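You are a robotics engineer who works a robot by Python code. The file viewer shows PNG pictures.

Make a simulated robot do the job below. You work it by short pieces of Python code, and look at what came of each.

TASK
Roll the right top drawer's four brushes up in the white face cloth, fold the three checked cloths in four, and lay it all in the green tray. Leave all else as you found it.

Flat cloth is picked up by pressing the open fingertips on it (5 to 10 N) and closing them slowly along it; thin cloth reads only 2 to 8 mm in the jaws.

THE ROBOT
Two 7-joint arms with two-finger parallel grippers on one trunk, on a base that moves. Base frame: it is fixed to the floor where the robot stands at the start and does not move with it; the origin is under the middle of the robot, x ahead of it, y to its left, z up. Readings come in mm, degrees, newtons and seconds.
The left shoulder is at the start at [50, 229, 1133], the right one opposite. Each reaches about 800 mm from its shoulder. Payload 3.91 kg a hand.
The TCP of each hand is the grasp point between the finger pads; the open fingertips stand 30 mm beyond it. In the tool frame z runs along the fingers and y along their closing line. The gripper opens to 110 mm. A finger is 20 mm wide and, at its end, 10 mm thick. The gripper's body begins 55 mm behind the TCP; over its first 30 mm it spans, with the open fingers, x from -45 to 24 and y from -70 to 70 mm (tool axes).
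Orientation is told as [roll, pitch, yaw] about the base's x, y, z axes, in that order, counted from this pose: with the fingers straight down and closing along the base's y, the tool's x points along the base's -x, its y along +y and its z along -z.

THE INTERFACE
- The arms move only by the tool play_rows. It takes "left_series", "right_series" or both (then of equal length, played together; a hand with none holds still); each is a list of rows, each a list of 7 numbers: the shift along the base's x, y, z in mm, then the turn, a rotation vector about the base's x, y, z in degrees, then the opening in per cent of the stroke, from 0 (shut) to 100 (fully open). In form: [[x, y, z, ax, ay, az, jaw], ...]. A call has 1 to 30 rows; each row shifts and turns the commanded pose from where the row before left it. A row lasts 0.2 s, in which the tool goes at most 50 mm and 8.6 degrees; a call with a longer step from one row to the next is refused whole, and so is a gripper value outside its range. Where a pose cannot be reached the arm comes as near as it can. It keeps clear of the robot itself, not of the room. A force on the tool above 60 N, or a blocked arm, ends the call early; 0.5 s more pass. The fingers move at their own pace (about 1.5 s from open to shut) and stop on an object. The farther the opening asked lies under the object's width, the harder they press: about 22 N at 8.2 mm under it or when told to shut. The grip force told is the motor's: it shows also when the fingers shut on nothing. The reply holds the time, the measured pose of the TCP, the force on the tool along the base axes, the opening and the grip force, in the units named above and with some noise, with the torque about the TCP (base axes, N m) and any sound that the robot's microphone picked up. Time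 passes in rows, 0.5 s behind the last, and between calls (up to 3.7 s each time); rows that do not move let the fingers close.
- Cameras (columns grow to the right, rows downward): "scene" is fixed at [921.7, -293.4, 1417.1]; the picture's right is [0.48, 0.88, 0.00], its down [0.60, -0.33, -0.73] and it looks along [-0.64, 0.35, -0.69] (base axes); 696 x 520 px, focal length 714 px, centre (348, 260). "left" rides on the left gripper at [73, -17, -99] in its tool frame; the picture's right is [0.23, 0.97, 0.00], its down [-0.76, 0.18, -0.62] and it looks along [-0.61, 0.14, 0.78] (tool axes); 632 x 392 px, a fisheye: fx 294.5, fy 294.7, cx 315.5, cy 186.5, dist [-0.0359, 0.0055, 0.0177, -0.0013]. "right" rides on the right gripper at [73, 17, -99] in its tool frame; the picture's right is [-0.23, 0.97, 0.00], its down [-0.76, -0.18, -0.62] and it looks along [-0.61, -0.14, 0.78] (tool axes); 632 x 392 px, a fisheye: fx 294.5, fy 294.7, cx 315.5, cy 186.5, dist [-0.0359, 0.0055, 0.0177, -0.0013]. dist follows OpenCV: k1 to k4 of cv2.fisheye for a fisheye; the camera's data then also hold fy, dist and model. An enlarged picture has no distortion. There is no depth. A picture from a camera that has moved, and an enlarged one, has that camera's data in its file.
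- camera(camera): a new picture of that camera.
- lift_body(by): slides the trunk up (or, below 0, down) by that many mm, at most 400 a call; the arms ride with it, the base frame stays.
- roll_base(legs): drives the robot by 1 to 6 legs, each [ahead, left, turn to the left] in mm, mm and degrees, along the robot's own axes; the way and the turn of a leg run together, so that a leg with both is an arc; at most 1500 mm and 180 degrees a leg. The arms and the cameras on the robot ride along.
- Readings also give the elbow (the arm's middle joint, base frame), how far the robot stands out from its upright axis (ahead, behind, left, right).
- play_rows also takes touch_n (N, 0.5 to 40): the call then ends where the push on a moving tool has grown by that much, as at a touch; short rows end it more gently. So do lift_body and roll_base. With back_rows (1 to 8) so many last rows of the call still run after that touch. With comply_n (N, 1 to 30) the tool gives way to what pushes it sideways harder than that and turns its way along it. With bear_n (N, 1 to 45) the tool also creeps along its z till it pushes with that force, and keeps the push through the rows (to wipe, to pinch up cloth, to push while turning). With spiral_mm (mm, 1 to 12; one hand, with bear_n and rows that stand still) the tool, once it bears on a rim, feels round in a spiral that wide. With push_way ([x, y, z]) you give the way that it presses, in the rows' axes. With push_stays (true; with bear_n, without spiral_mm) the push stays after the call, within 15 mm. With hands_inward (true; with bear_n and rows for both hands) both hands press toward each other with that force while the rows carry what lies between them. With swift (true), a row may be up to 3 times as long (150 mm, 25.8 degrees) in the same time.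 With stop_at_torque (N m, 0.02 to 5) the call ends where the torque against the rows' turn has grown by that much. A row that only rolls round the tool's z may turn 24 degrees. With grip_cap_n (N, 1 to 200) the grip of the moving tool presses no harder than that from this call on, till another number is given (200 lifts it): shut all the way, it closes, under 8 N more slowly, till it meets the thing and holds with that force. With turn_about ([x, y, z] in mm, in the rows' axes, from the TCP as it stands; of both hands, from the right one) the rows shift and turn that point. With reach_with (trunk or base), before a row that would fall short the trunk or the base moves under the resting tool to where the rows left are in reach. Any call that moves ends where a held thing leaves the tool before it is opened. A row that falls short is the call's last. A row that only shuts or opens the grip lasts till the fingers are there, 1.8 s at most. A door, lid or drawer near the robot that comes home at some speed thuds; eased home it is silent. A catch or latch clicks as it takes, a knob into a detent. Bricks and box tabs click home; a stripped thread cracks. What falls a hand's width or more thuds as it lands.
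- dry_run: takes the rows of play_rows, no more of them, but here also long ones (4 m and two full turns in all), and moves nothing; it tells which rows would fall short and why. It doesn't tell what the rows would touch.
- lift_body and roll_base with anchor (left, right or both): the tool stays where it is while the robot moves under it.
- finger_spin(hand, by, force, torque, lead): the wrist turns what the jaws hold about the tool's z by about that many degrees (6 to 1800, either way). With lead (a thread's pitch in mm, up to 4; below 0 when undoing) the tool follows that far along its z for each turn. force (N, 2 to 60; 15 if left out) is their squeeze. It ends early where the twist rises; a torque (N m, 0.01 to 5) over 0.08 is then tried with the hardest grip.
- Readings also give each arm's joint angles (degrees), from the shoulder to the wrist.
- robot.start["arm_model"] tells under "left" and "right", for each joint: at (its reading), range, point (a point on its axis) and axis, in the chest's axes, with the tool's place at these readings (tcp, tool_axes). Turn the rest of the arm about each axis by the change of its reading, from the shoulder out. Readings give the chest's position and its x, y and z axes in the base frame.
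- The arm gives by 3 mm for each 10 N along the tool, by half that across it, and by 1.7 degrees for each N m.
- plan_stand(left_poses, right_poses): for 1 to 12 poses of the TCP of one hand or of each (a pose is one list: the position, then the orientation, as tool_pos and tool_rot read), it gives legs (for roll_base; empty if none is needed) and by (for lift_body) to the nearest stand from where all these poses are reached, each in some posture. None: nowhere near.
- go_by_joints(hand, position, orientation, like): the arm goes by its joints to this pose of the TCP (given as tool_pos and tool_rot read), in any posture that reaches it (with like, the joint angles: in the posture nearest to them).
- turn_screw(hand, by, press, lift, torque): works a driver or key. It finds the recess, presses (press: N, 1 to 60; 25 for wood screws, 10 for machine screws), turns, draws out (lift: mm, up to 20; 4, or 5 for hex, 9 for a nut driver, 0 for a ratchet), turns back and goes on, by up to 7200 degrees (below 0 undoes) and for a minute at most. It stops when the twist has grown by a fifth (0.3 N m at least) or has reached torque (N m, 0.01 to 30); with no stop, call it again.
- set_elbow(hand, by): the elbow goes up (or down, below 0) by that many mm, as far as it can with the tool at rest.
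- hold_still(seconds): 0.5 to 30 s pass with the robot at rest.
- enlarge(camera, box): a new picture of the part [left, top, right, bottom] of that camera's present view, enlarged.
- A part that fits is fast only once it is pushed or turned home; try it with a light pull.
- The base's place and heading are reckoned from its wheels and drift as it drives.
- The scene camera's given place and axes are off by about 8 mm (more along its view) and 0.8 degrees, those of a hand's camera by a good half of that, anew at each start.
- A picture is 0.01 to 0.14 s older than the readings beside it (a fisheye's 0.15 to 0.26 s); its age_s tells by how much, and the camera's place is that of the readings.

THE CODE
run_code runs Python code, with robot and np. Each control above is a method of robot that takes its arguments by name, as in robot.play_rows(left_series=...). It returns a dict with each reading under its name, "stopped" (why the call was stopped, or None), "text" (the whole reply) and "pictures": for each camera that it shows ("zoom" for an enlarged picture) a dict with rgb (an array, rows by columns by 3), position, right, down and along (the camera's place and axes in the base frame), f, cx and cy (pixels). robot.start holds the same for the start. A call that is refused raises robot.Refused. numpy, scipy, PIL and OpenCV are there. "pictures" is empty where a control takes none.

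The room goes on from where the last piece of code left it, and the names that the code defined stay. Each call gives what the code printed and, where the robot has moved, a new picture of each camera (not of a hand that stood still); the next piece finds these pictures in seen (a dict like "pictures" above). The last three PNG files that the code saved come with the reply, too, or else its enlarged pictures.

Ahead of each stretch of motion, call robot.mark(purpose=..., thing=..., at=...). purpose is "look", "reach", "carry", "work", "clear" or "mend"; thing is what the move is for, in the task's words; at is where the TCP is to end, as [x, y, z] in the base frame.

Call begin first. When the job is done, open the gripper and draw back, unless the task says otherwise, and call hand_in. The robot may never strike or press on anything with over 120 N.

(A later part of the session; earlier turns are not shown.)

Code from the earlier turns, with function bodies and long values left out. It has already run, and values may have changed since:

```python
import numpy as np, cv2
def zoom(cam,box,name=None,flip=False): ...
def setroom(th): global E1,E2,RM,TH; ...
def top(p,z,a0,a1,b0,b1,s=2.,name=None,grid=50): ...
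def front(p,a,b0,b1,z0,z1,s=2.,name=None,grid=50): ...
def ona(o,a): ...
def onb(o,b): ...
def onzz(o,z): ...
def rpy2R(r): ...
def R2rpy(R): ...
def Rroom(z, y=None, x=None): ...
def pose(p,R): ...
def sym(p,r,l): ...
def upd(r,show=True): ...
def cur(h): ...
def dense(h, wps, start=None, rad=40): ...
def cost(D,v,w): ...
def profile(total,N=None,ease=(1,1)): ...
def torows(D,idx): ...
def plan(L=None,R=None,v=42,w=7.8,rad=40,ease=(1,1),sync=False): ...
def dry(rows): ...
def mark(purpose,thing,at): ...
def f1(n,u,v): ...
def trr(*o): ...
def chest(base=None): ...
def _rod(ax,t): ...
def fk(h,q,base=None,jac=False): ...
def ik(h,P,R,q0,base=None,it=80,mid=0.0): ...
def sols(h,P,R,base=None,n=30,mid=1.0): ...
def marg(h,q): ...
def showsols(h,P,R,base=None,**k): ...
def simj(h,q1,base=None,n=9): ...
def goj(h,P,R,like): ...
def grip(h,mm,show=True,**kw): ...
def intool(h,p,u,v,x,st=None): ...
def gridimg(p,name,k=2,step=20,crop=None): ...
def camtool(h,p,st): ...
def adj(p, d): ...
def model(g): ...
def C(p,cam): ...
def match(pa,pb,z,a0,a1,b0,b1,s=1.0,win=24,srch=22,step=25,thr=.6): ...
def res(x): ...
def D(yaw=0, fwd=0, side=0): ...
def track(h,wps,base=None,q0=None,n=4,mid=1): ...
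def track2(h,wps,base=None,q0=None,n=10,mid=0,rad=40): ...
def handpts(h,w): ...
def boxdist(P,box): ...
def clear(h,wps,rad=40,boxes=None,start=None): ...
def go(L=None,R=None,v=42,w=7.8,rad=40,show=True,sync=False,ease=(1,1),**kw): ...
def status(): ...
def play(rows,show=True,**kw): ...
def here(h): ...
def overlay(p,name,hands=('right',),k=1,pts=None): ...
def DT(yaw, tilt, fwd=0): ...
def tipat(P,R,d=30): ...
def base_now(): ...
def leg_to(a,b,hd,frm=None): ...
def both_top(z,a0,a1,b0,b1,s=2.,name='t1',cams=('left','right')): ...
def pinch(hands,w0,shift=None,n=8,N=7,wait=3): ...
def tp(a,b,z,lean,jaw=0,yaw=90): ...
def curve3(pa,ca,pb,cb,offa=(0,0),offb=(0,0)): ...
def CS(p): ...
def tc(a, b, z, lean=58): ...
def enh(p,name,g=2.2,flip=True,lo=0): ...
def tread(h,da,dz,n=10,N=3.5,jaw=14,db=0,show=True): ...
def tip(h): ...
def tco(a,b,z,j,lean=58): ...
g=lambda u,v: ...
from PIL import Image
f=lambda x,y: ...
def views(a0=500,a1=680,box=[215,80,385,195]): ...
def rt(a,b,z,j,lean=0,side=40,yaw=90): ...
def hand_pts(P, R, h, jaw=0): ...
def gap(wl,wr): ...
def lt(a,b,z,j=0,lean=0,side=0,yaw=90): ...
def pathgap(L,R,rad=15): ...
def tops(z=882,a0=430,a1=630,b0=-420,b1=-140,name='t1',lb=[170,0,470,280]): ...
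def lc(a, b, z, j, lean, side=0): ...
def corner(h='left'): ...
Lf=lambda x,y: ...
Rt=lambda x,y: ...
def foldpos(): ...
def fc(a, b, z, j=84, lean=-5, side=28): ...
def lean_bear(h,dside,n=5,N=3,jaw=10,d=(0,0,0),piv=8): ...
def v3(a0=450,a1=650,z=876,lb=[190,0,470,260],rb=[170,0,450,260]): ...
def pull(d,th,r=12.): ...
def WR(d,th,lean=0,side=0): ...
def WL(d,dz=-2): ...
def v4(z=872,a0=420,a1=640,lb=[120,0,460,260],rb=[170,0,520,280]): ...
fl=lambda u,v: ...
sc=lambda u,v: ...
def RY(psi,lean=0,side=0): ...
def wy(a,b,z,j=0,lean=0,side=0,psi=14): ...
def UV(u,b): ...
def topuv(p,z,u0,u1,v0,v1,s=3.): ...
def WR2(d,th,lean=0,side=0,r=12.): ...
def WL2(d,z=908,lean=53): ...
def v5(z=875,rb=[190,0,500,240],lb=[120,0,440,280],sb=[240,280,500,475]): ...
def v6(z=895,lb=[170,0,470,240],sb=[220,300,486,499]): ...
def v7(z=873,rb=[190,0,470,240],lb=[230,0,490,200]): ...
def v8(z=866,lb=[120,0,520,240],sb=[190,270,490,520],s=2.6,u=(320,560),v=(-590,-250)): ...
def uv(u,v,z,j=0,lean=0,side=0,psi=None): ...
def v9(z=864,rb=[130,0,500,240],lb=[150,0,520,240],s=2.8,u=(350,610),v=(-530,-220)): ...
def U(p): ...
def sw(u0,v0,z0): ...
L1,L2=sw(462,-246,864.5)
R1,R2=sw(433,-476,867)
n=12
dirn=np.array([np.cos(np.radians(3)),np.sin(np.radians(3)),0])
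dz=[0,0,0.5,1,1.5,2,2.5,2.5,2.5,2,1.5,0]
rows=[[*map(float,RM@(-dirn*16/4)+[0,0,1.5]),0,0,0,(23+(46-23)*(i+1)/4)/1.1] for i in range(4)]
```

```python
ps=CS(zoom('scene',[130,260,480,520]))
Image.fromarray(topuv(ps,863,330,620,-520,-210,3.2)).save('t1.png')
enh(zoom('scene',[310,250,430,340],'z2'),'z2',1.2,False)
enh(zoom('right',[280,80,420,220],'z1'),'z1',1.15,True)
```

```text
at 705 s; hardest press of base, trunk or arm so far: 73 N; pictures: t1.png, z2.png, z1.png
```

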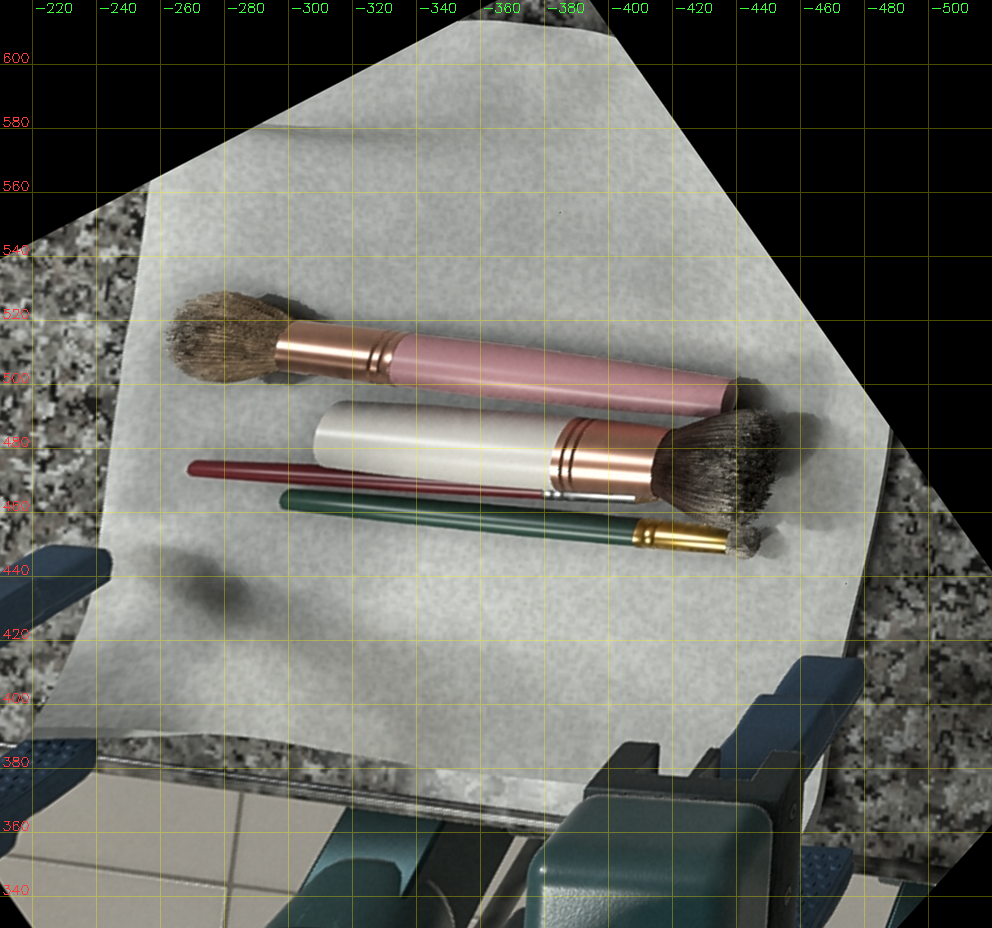

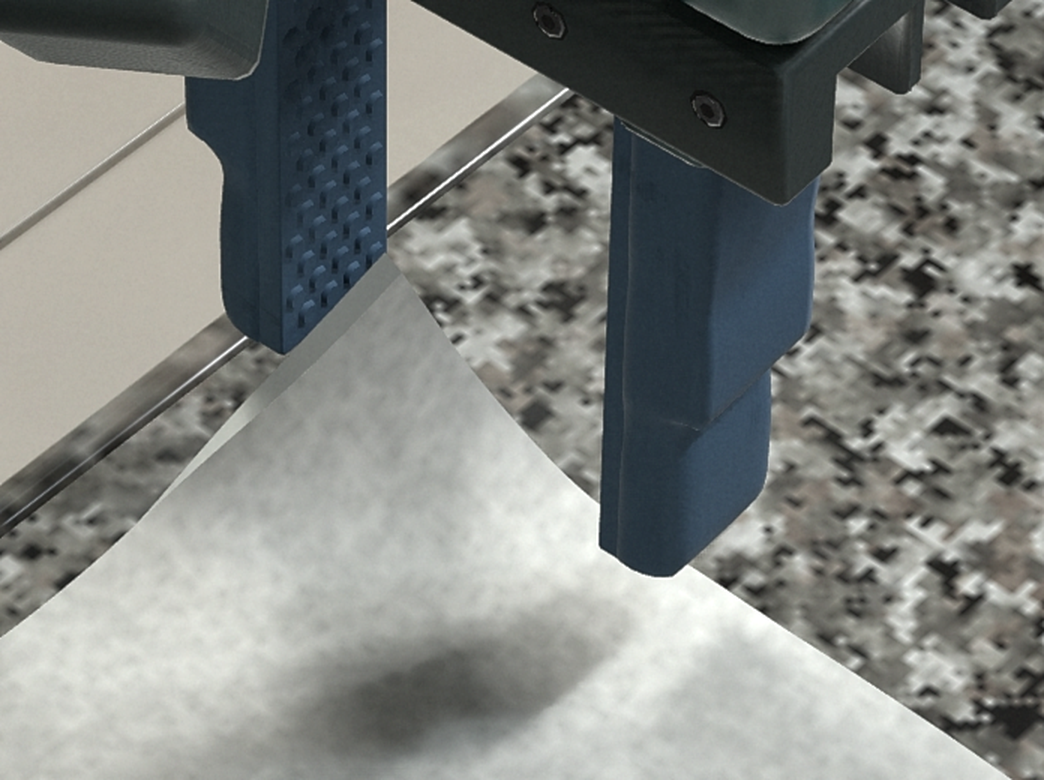

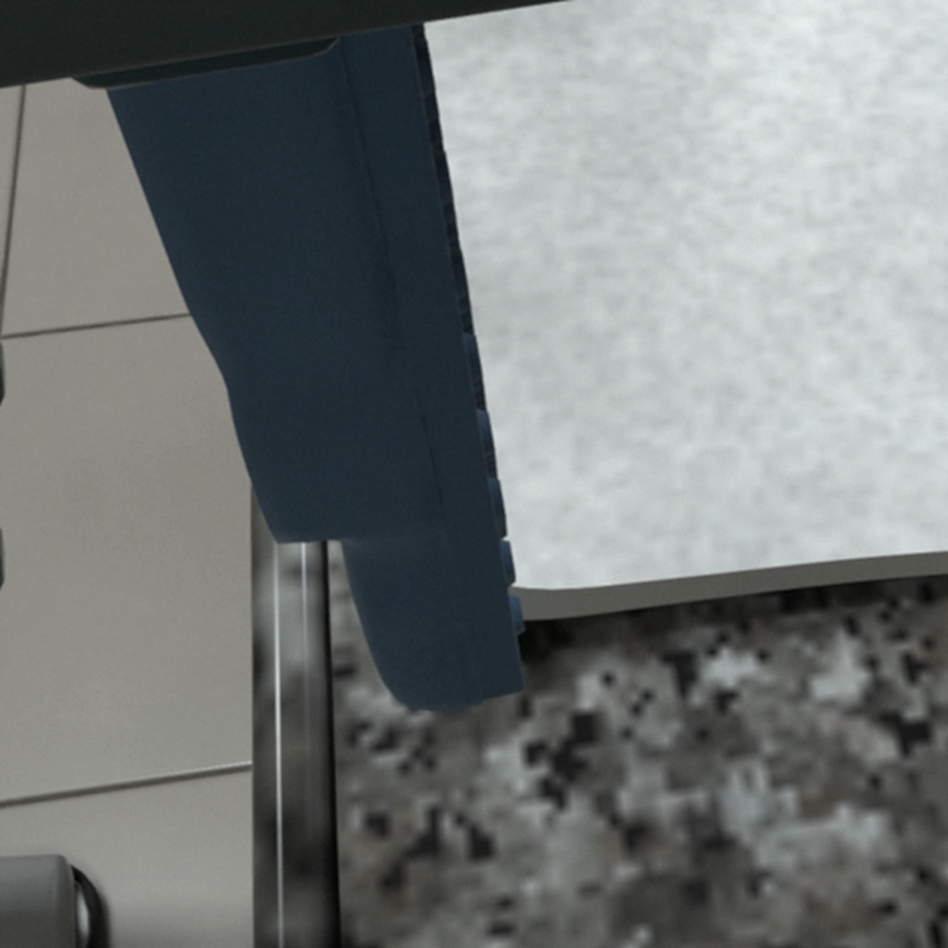

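```python
mark('reach','white face cloth',uv(417,-257,864,29,0,0,2)[0])
Lw=[uv(416,-246,888,34,0,0,2),uv(417,-257,880,29,0,0,2),uv(417.5,-257,864,29,0,0,2)]
Rw=[uv(392,-460,884,34,0,0,2),uv(391,-448,878,29,0,0,2),uv(391,-448,865,29,0,0,2)]
print(min(pathgap(Lw,Rw,6)))
go(L=Lw,R=Rw,v=12,rad=6,sync=True,show=False)
r=pinch(['left','right'],29,shift=tuple(11*dirn),n=9,N=6,wait=2)
v9(z=864,u=(350,540),s=3)
```

```text
49.7
t=709.5
 left: [ 456.5 -200.6  892. ] z[-0. -0. -1.] y[-1.   -0.03  0.  ] F[-2.4  0.2  6.8] w=8.2 g=12.5 q=[100, 15, -125, 104, -87, 56, -3] elb=[ 415.   47. 1247.]
 right: [ 455.5 -391.7  892.5] z[-0. -0. -1.] y[-1.   -0.03  0.  ] F[-0.8 -0.2  4.7] w=4.2 g=17.0 q=[97, 36, -122, 113, 84, -62, -15] elb=[ 376. -644. 1224.]
 chest [  64. -248. 1203.] hd 0.1
left u,v,z 426.4 -258.5 862.0
right u,v,z 400.5 -447.8 862.5
at 710 s; hardest press of base, trunk or arm so far: 73 N; pictures: scene, right, left, z1.png, z3.png, t1.png
```

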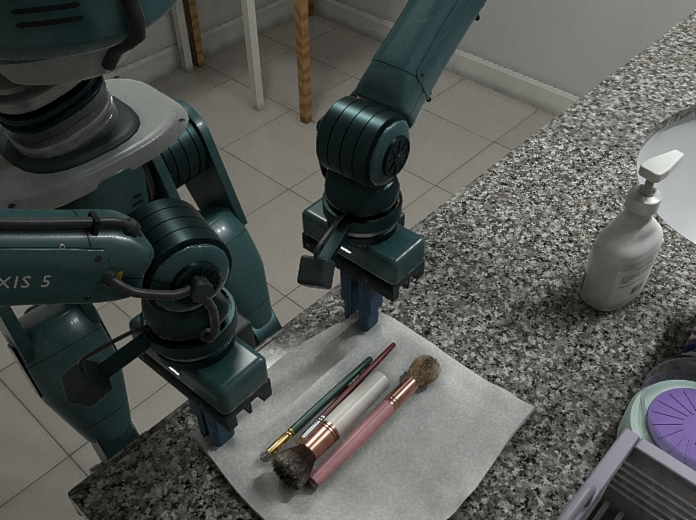

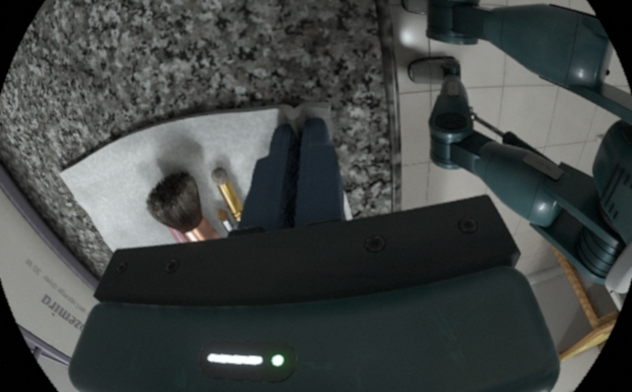

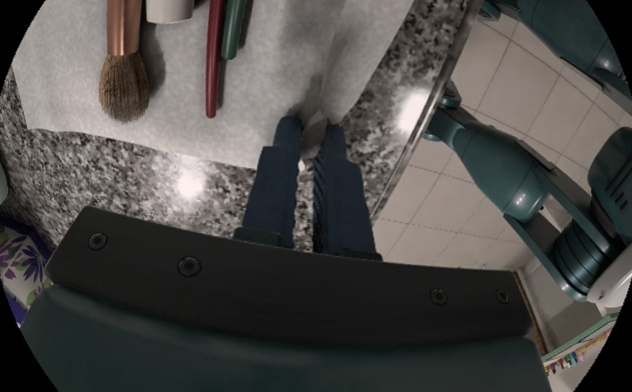

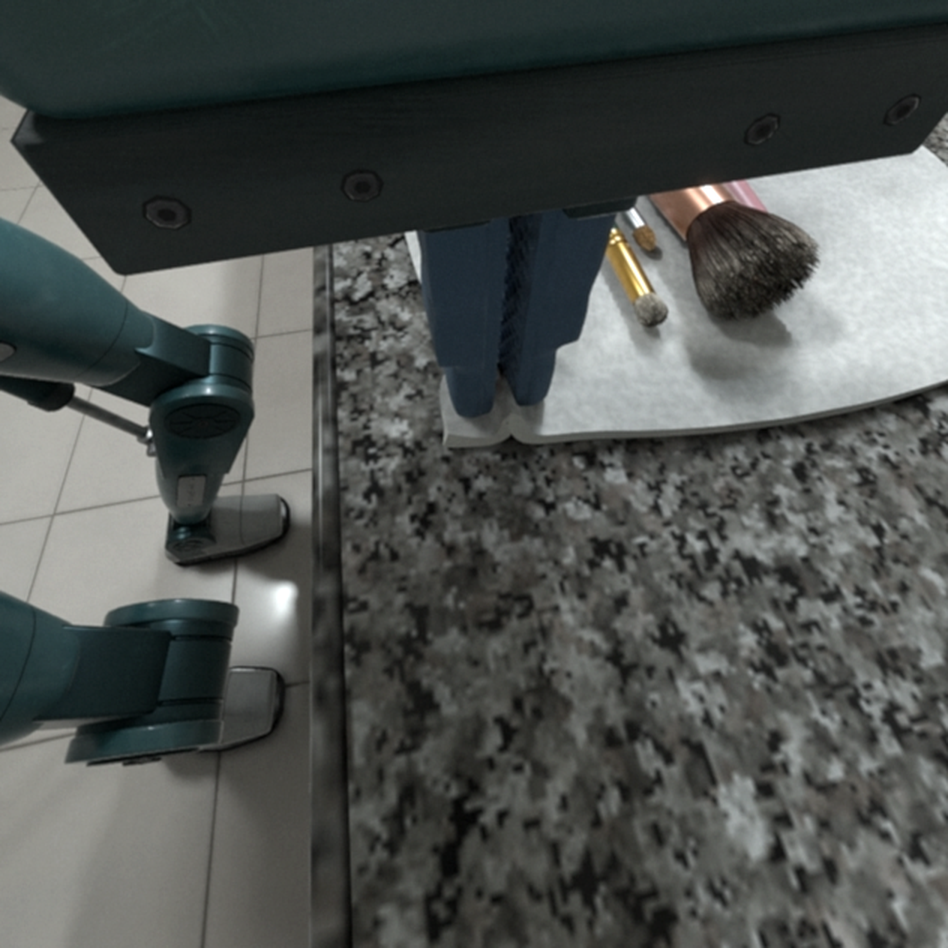

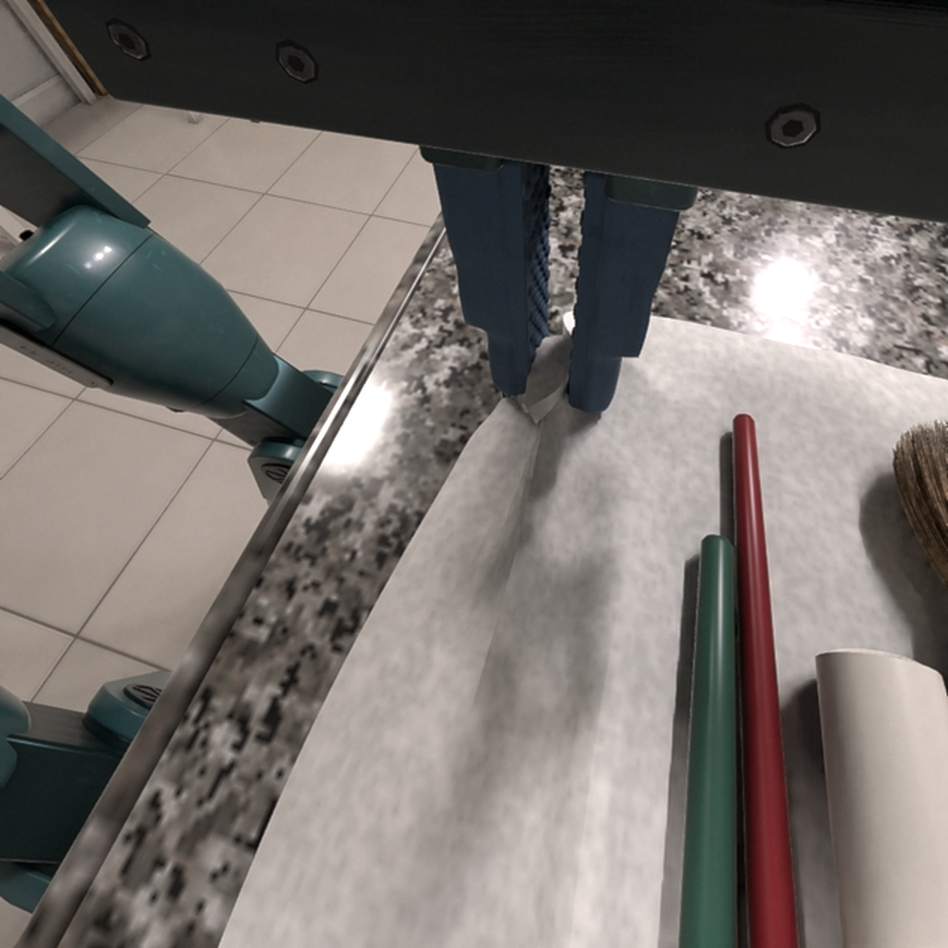

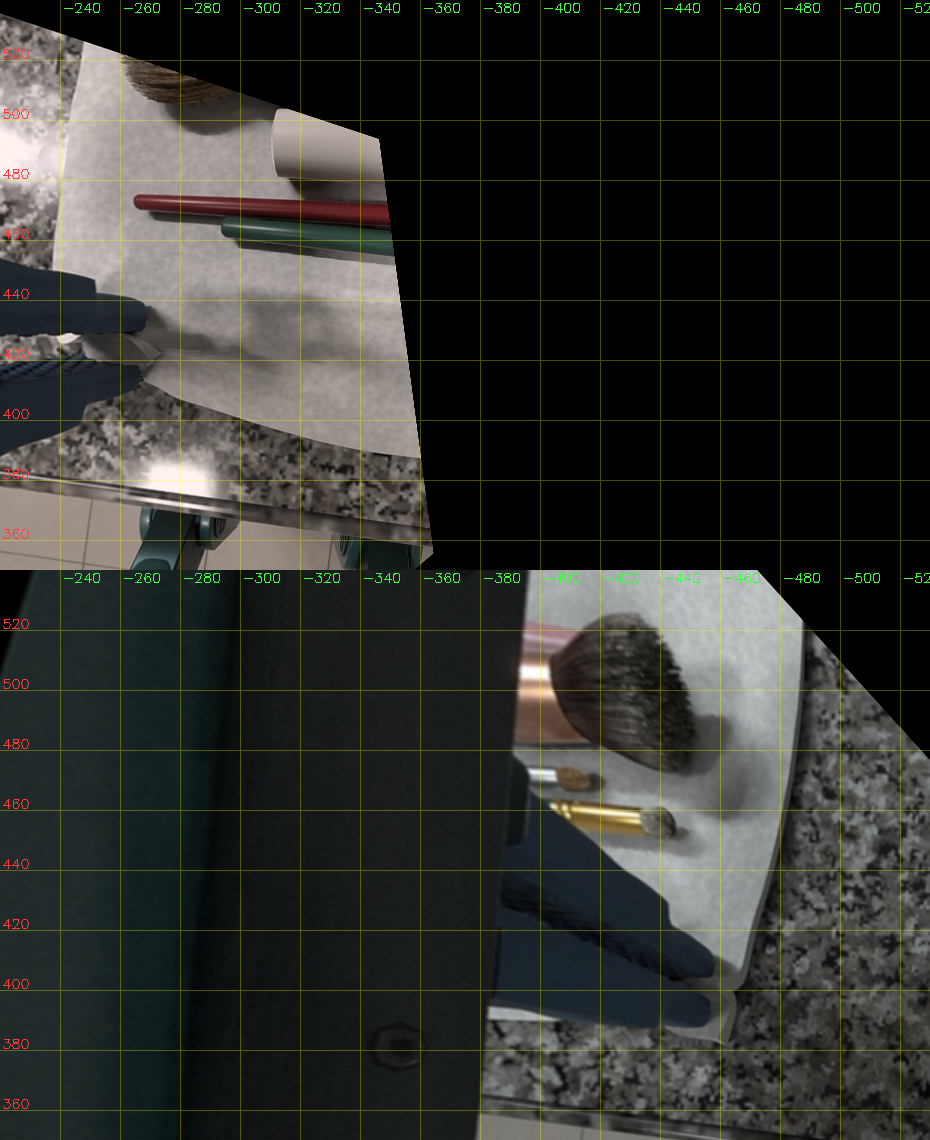

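```python
Lw=[uv(431,-258,882,0,0,0,2),uv(448,-259,897,0,-6,0,2),uv(470,-260,900,0,-15,0,2),uv(488,-261,892,0,-24,0,2)]
Rw=[uv(407,-449,884,0,0,0,2),uv(430,-451,903,0,-6,0,2),uv(461,-452,910,0,-15,0,2),uv(487,-453,903,0,-24,0,2)]
print(min(pathgap(Lw,Rw,15)))
mark('work','white face cloth',Lw[-1][0])
go(L=Lw,R=Rw,v=13,w=5,rad=15,sync=True)
v9(z=880,u=(420,620),s=3)
```

```text
48.0
t=712.3
 left: [ 531.  -193.8  917.1] z[-0.41 -0.01 -0.91] y[-0.91 -0.03  0.41] F[-0.7 -0.1  0.3] w=6.5 g=8.8 q=[91, 10, -115, 65, -59, 83, -40] elb=[ 423.   19. 1198.]
 right: [ 554.3 -384.9  928.1] z[-0.41 -0.01 -0.91] y[-0.91 -0.03  0.41] F[-0.1  0.3  1.3] w=4.1 g=16.3 q=[91, 20, -113, 66, 117, -88, -51] elb=[ 413. -564. 1201.]
 chest [  65. -248. 1202.] hd 0.1
left u,v,z 488.9 -260.2 889.8
right u,v,z 487.2 -452.8 900.7
at 712 s; hardest press of base, trunk or arm so far: 73 N; pictures: scene, right, left, z1.png, z3.png, t1.png
```

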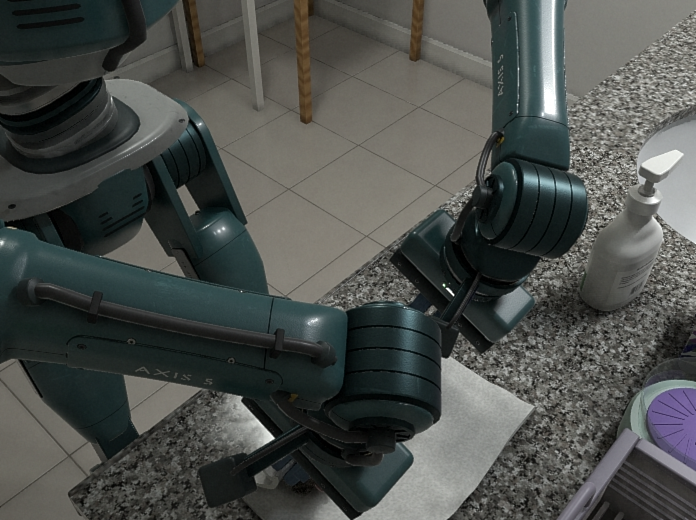

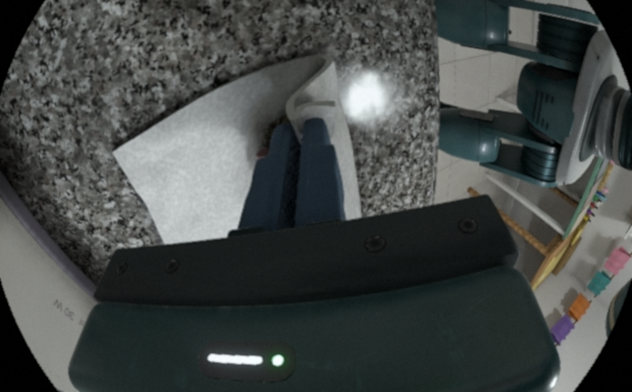

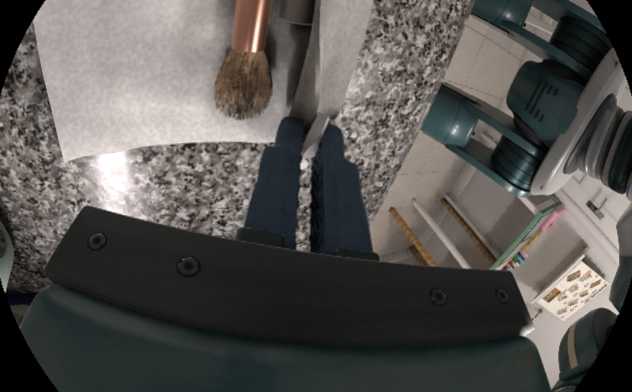

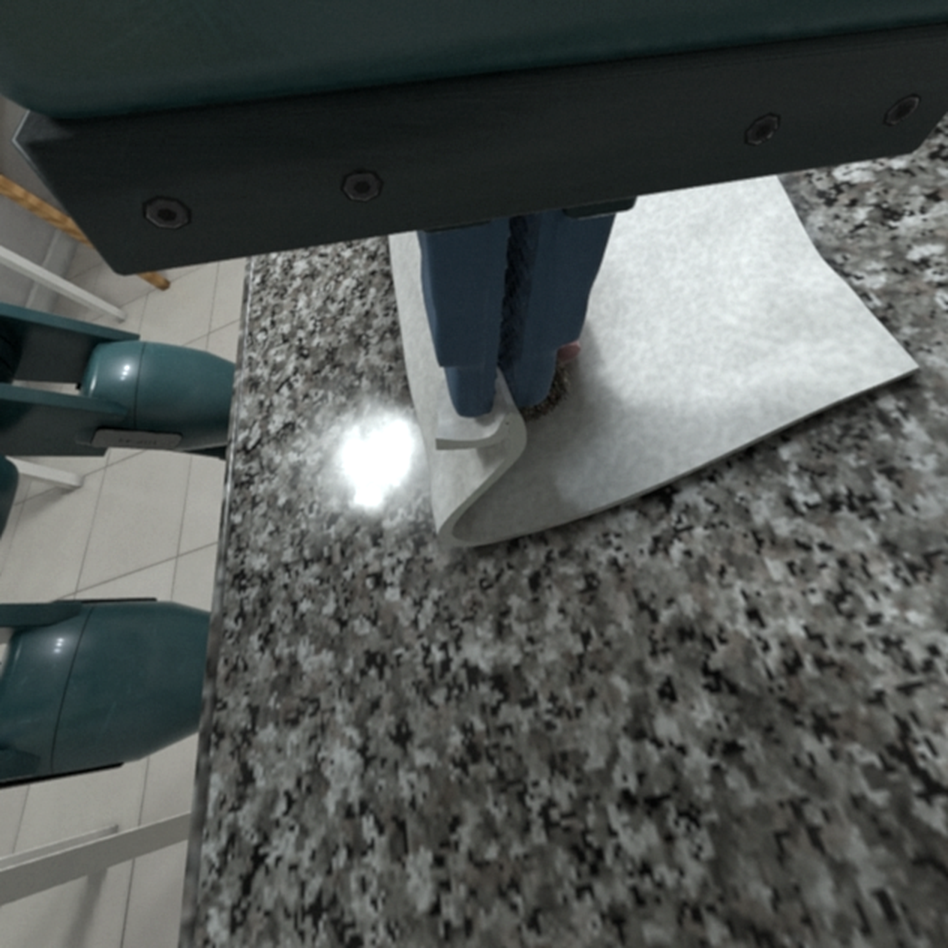

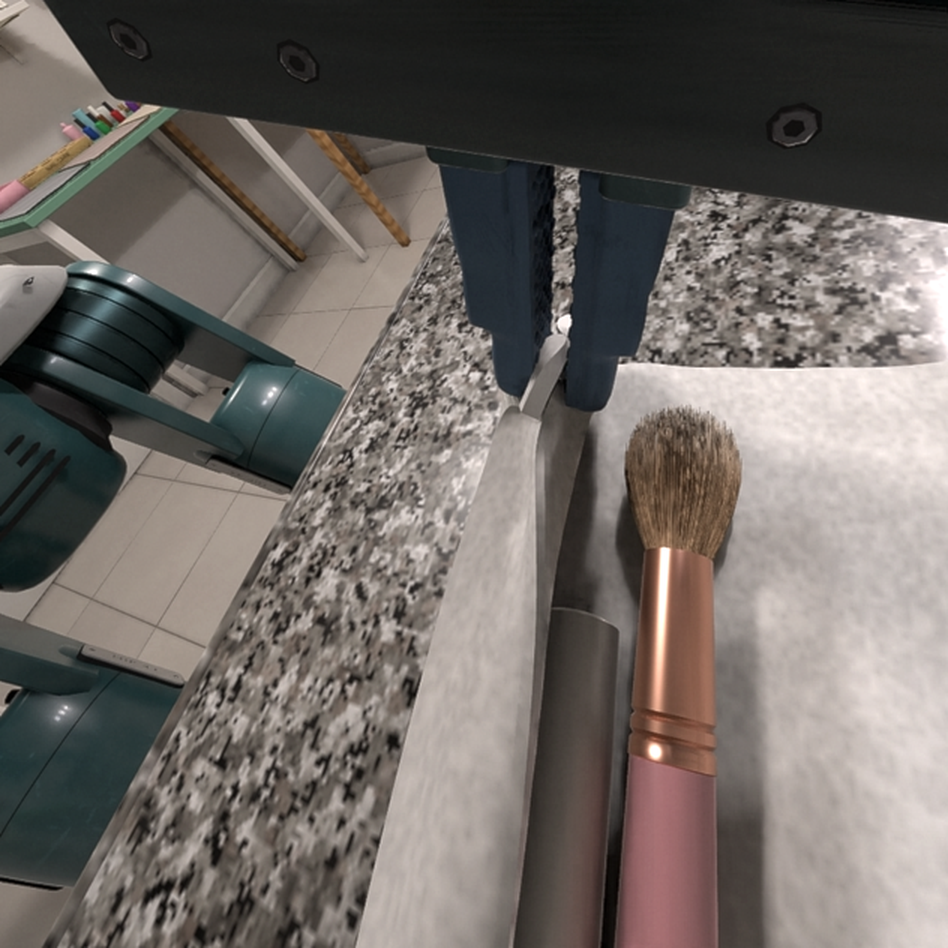

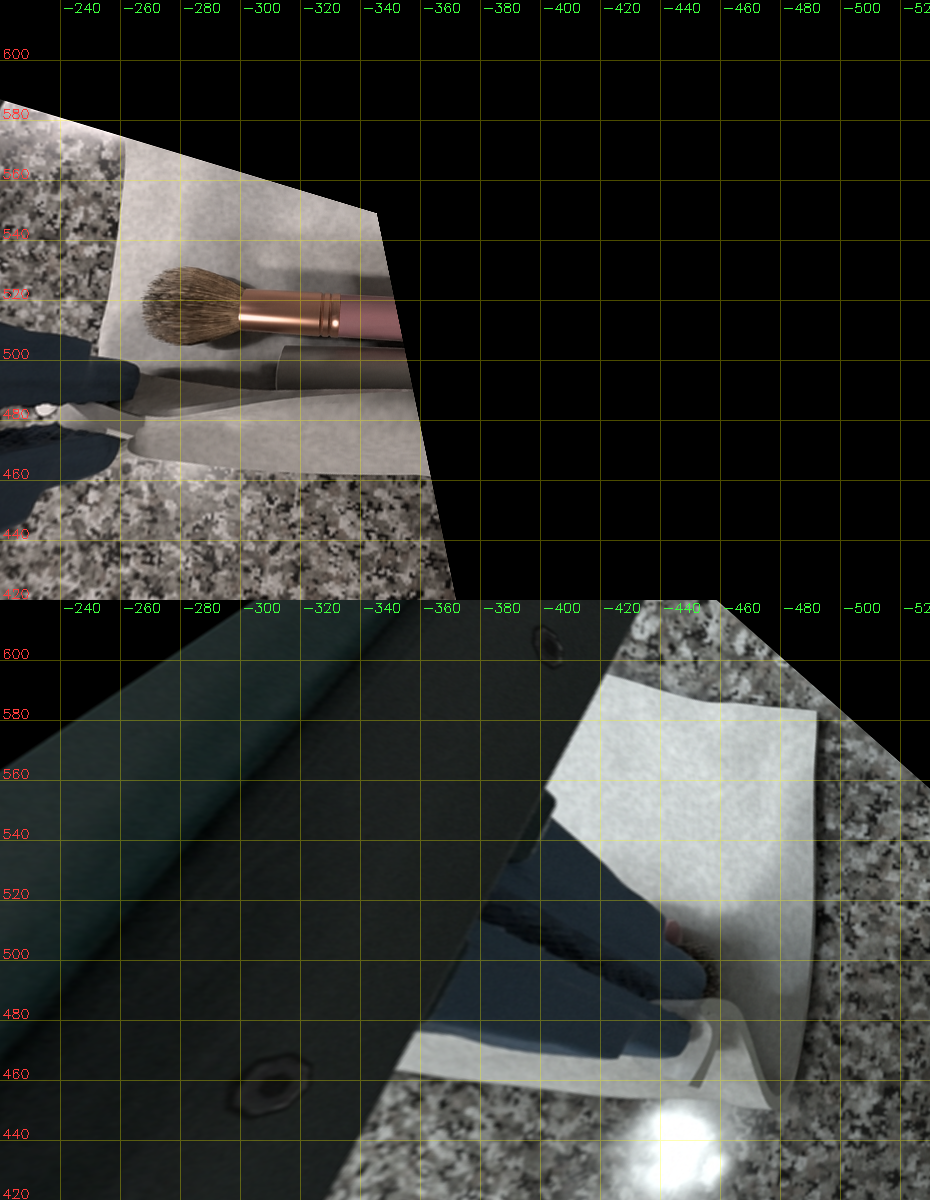

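```python
mark('work','white face cloth',uv(585,-278,900,30,0,0,3)[0])
go(L=[uv(493,-260,892,0,-24,0,2)],R=[uv(490,-453,903,0,-24,0,2)],v=8,show=False)
play({'left_series':[[0,0,0,0,0,0,18/1.1]],'right_series':[[0,0,0,0,0,0,16/1.1]]},show=False)
Lw=[uv(520,-262,893,18,-18,0,2),uv(548,-266,891,22,-10,0,2),uv(585,-278,900,30,0,0,3)]
Rw=[uv(512,-454,903,16,-18,0,2),uv(540,-458,897,22,-10,0,2),uv(568,-467,900,30,0,0,3)]
print(min(pathgap(Lw,Rw,15)))
go(L=Lw,R=Rw,v=14,rad=15,sync=True)
v9(z=868,u=(440,640),s=3)
```

```text
46.8
t=715.8
 left: [ 616.6 -199.7  930.7] z[-0.   -0.01 -1.  ] y[-1.   -0.05  0.  ] F[-0.8  0.4  0.3] w=29.9 g=0.1 q=[96, 8, -118, 63, -71, 68, -37] elb=[ 424.    7. 1225.]
 right: [ 624.7 -389.5  929.8] z[ 0.   -0.01 -1.  ] y[-1.   -0.05 -0.  ] F[ 0.3 -0.4  0. ] w=29.2 g=0.0 q=[94, 22, -115, 70, 102, -70, -48] elb=[ 410. -575. 1218.]
 chest [  65. -248. 1204.] hd 0.1
left u,v,z 585.2 -278.7 900.7
right u,v,z 568.5 -467.9 899.8
at 716 s; hardest press of base, trunk or arm so far: 73 N; pictures: scene, right, left, z1.png, z3.png, t1.png
```

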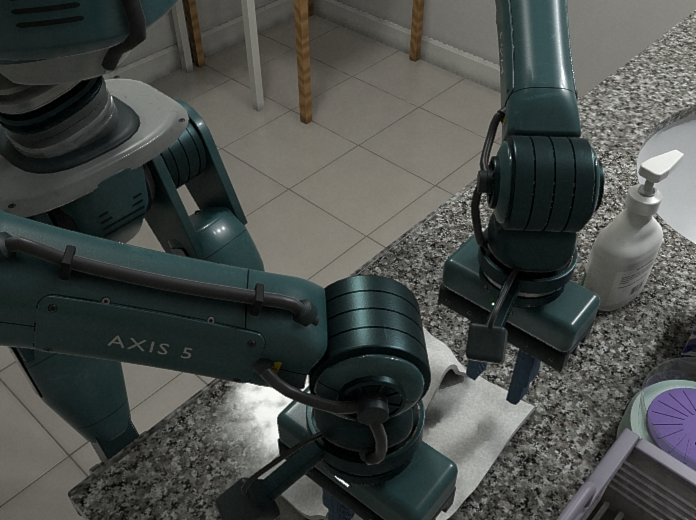

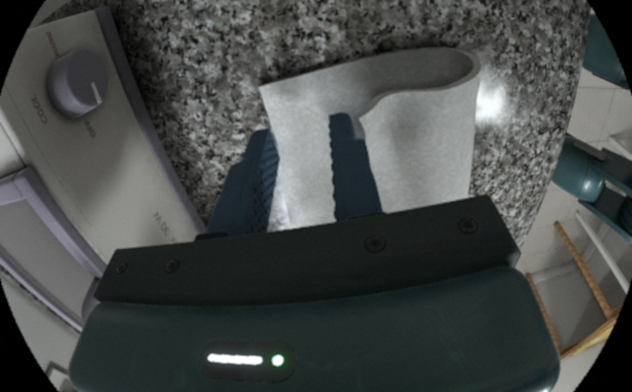

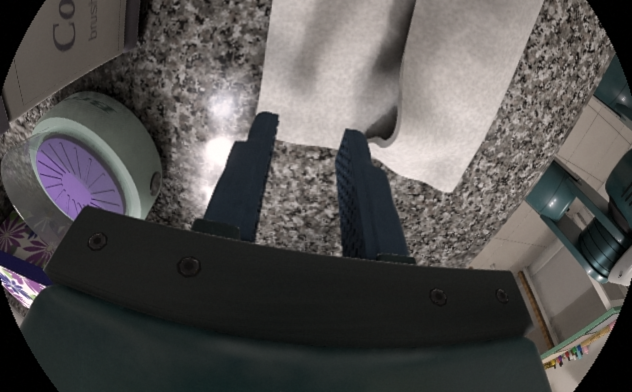

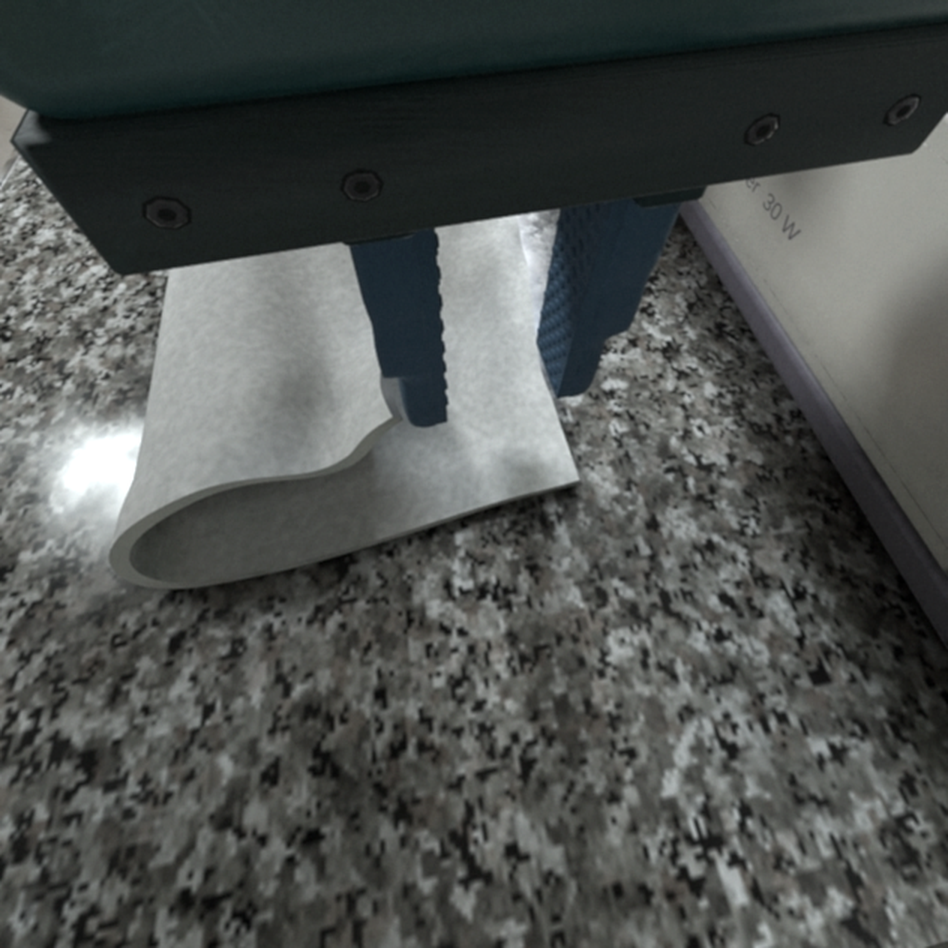

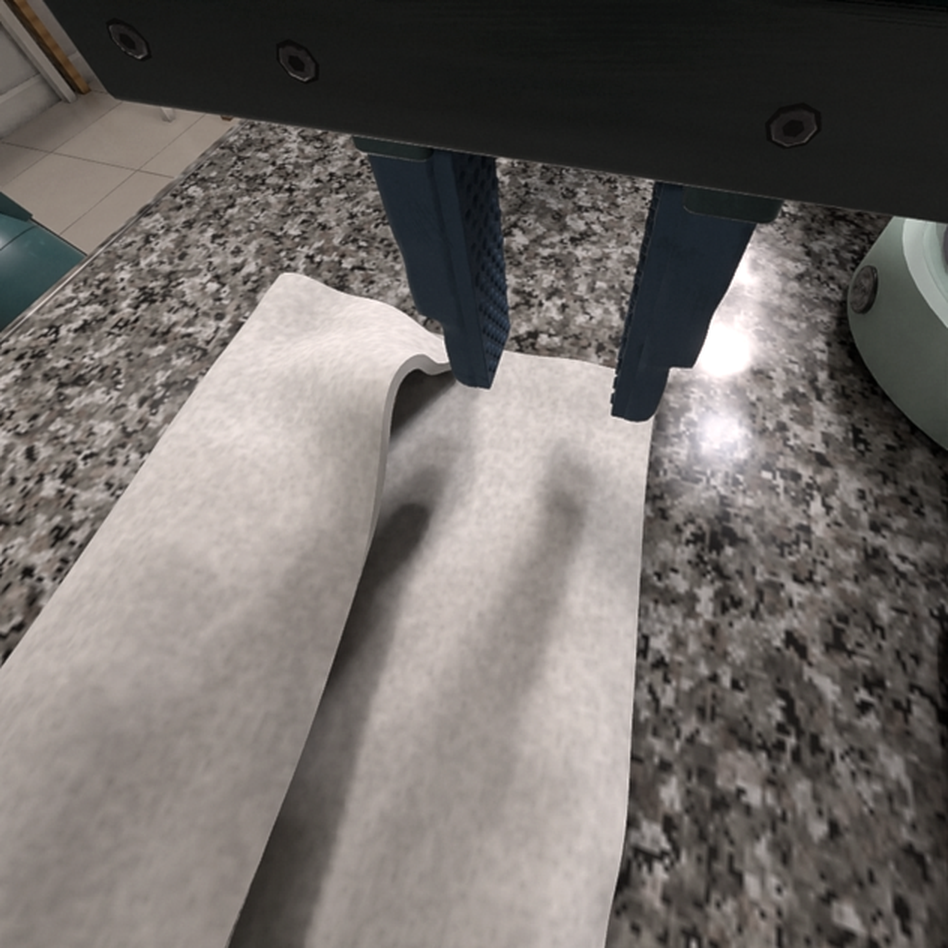

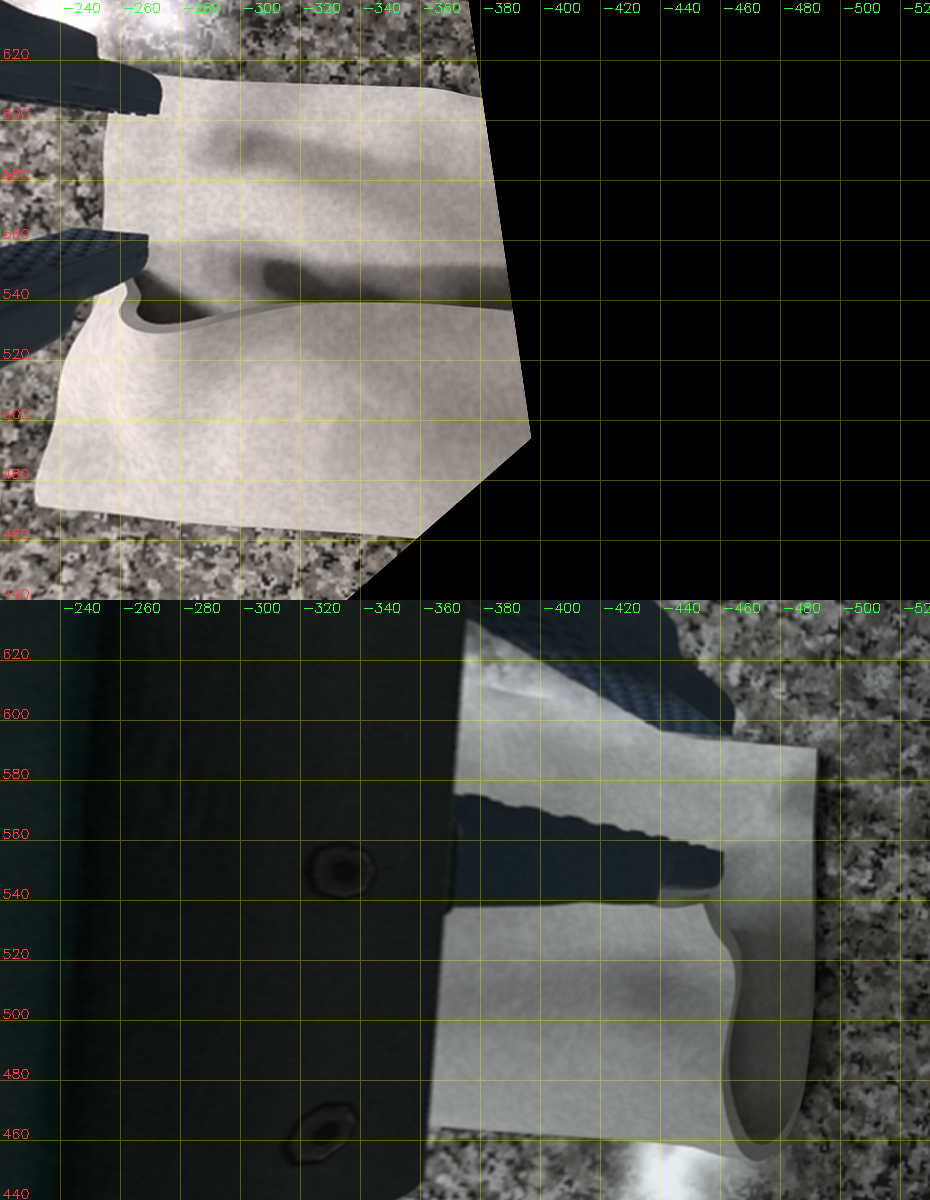

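```python
mark('reach','white face cloth',uv(588.5,-279,864,29,0,0,3)[0])
go(L=[uv(588.5,-279,880,29,0,0,3),uv(588.5,-279,863.8,29,0,0,3)],R=[uv(567,-469,882,29,0,0,3),uv(566.5,-469,865,29,0,0,3)],v=16,rad=6,sync=True,show=False)
r=pinch(['left','right'],29,shift=tuple(-11*dirn),n=9,N=6,wait=2)
v9(z=875,u=(440,640),s=3)
```

```text
t=719.8
 left: [ 609.4 -200.8  890.6] z[ 0.01 -0.   -1.  ] y[-1.   -0.05 -0.01] F[0.9 0.  5.6] w=4.1 g=17.5 q=[92, 7, -120, 64, -74, 64, -35] elb=[ 425.    4. 1203.]
 right: [ 613.2 -391.2  893.1] z[ 0.    0.01 -1.  ] y[-1.   -0.05 -0.01] F[2.  0.  6.6] w=5.4 g=3.5 q=[92, 22, -117, 71, 100, -66, -46] elb=[ 408. -578. 1202.]
 chest [  64. -248. 1202.] hd 0.1
left u,v,z 578.3 -278.7 860.6
right u,v,z 557.1 -467.8 863.1
at 720 s; hardest press of base, trunk or arm so far: 73 N; pictures: scene, right, left, z1.png, z3.png, t1.png
```

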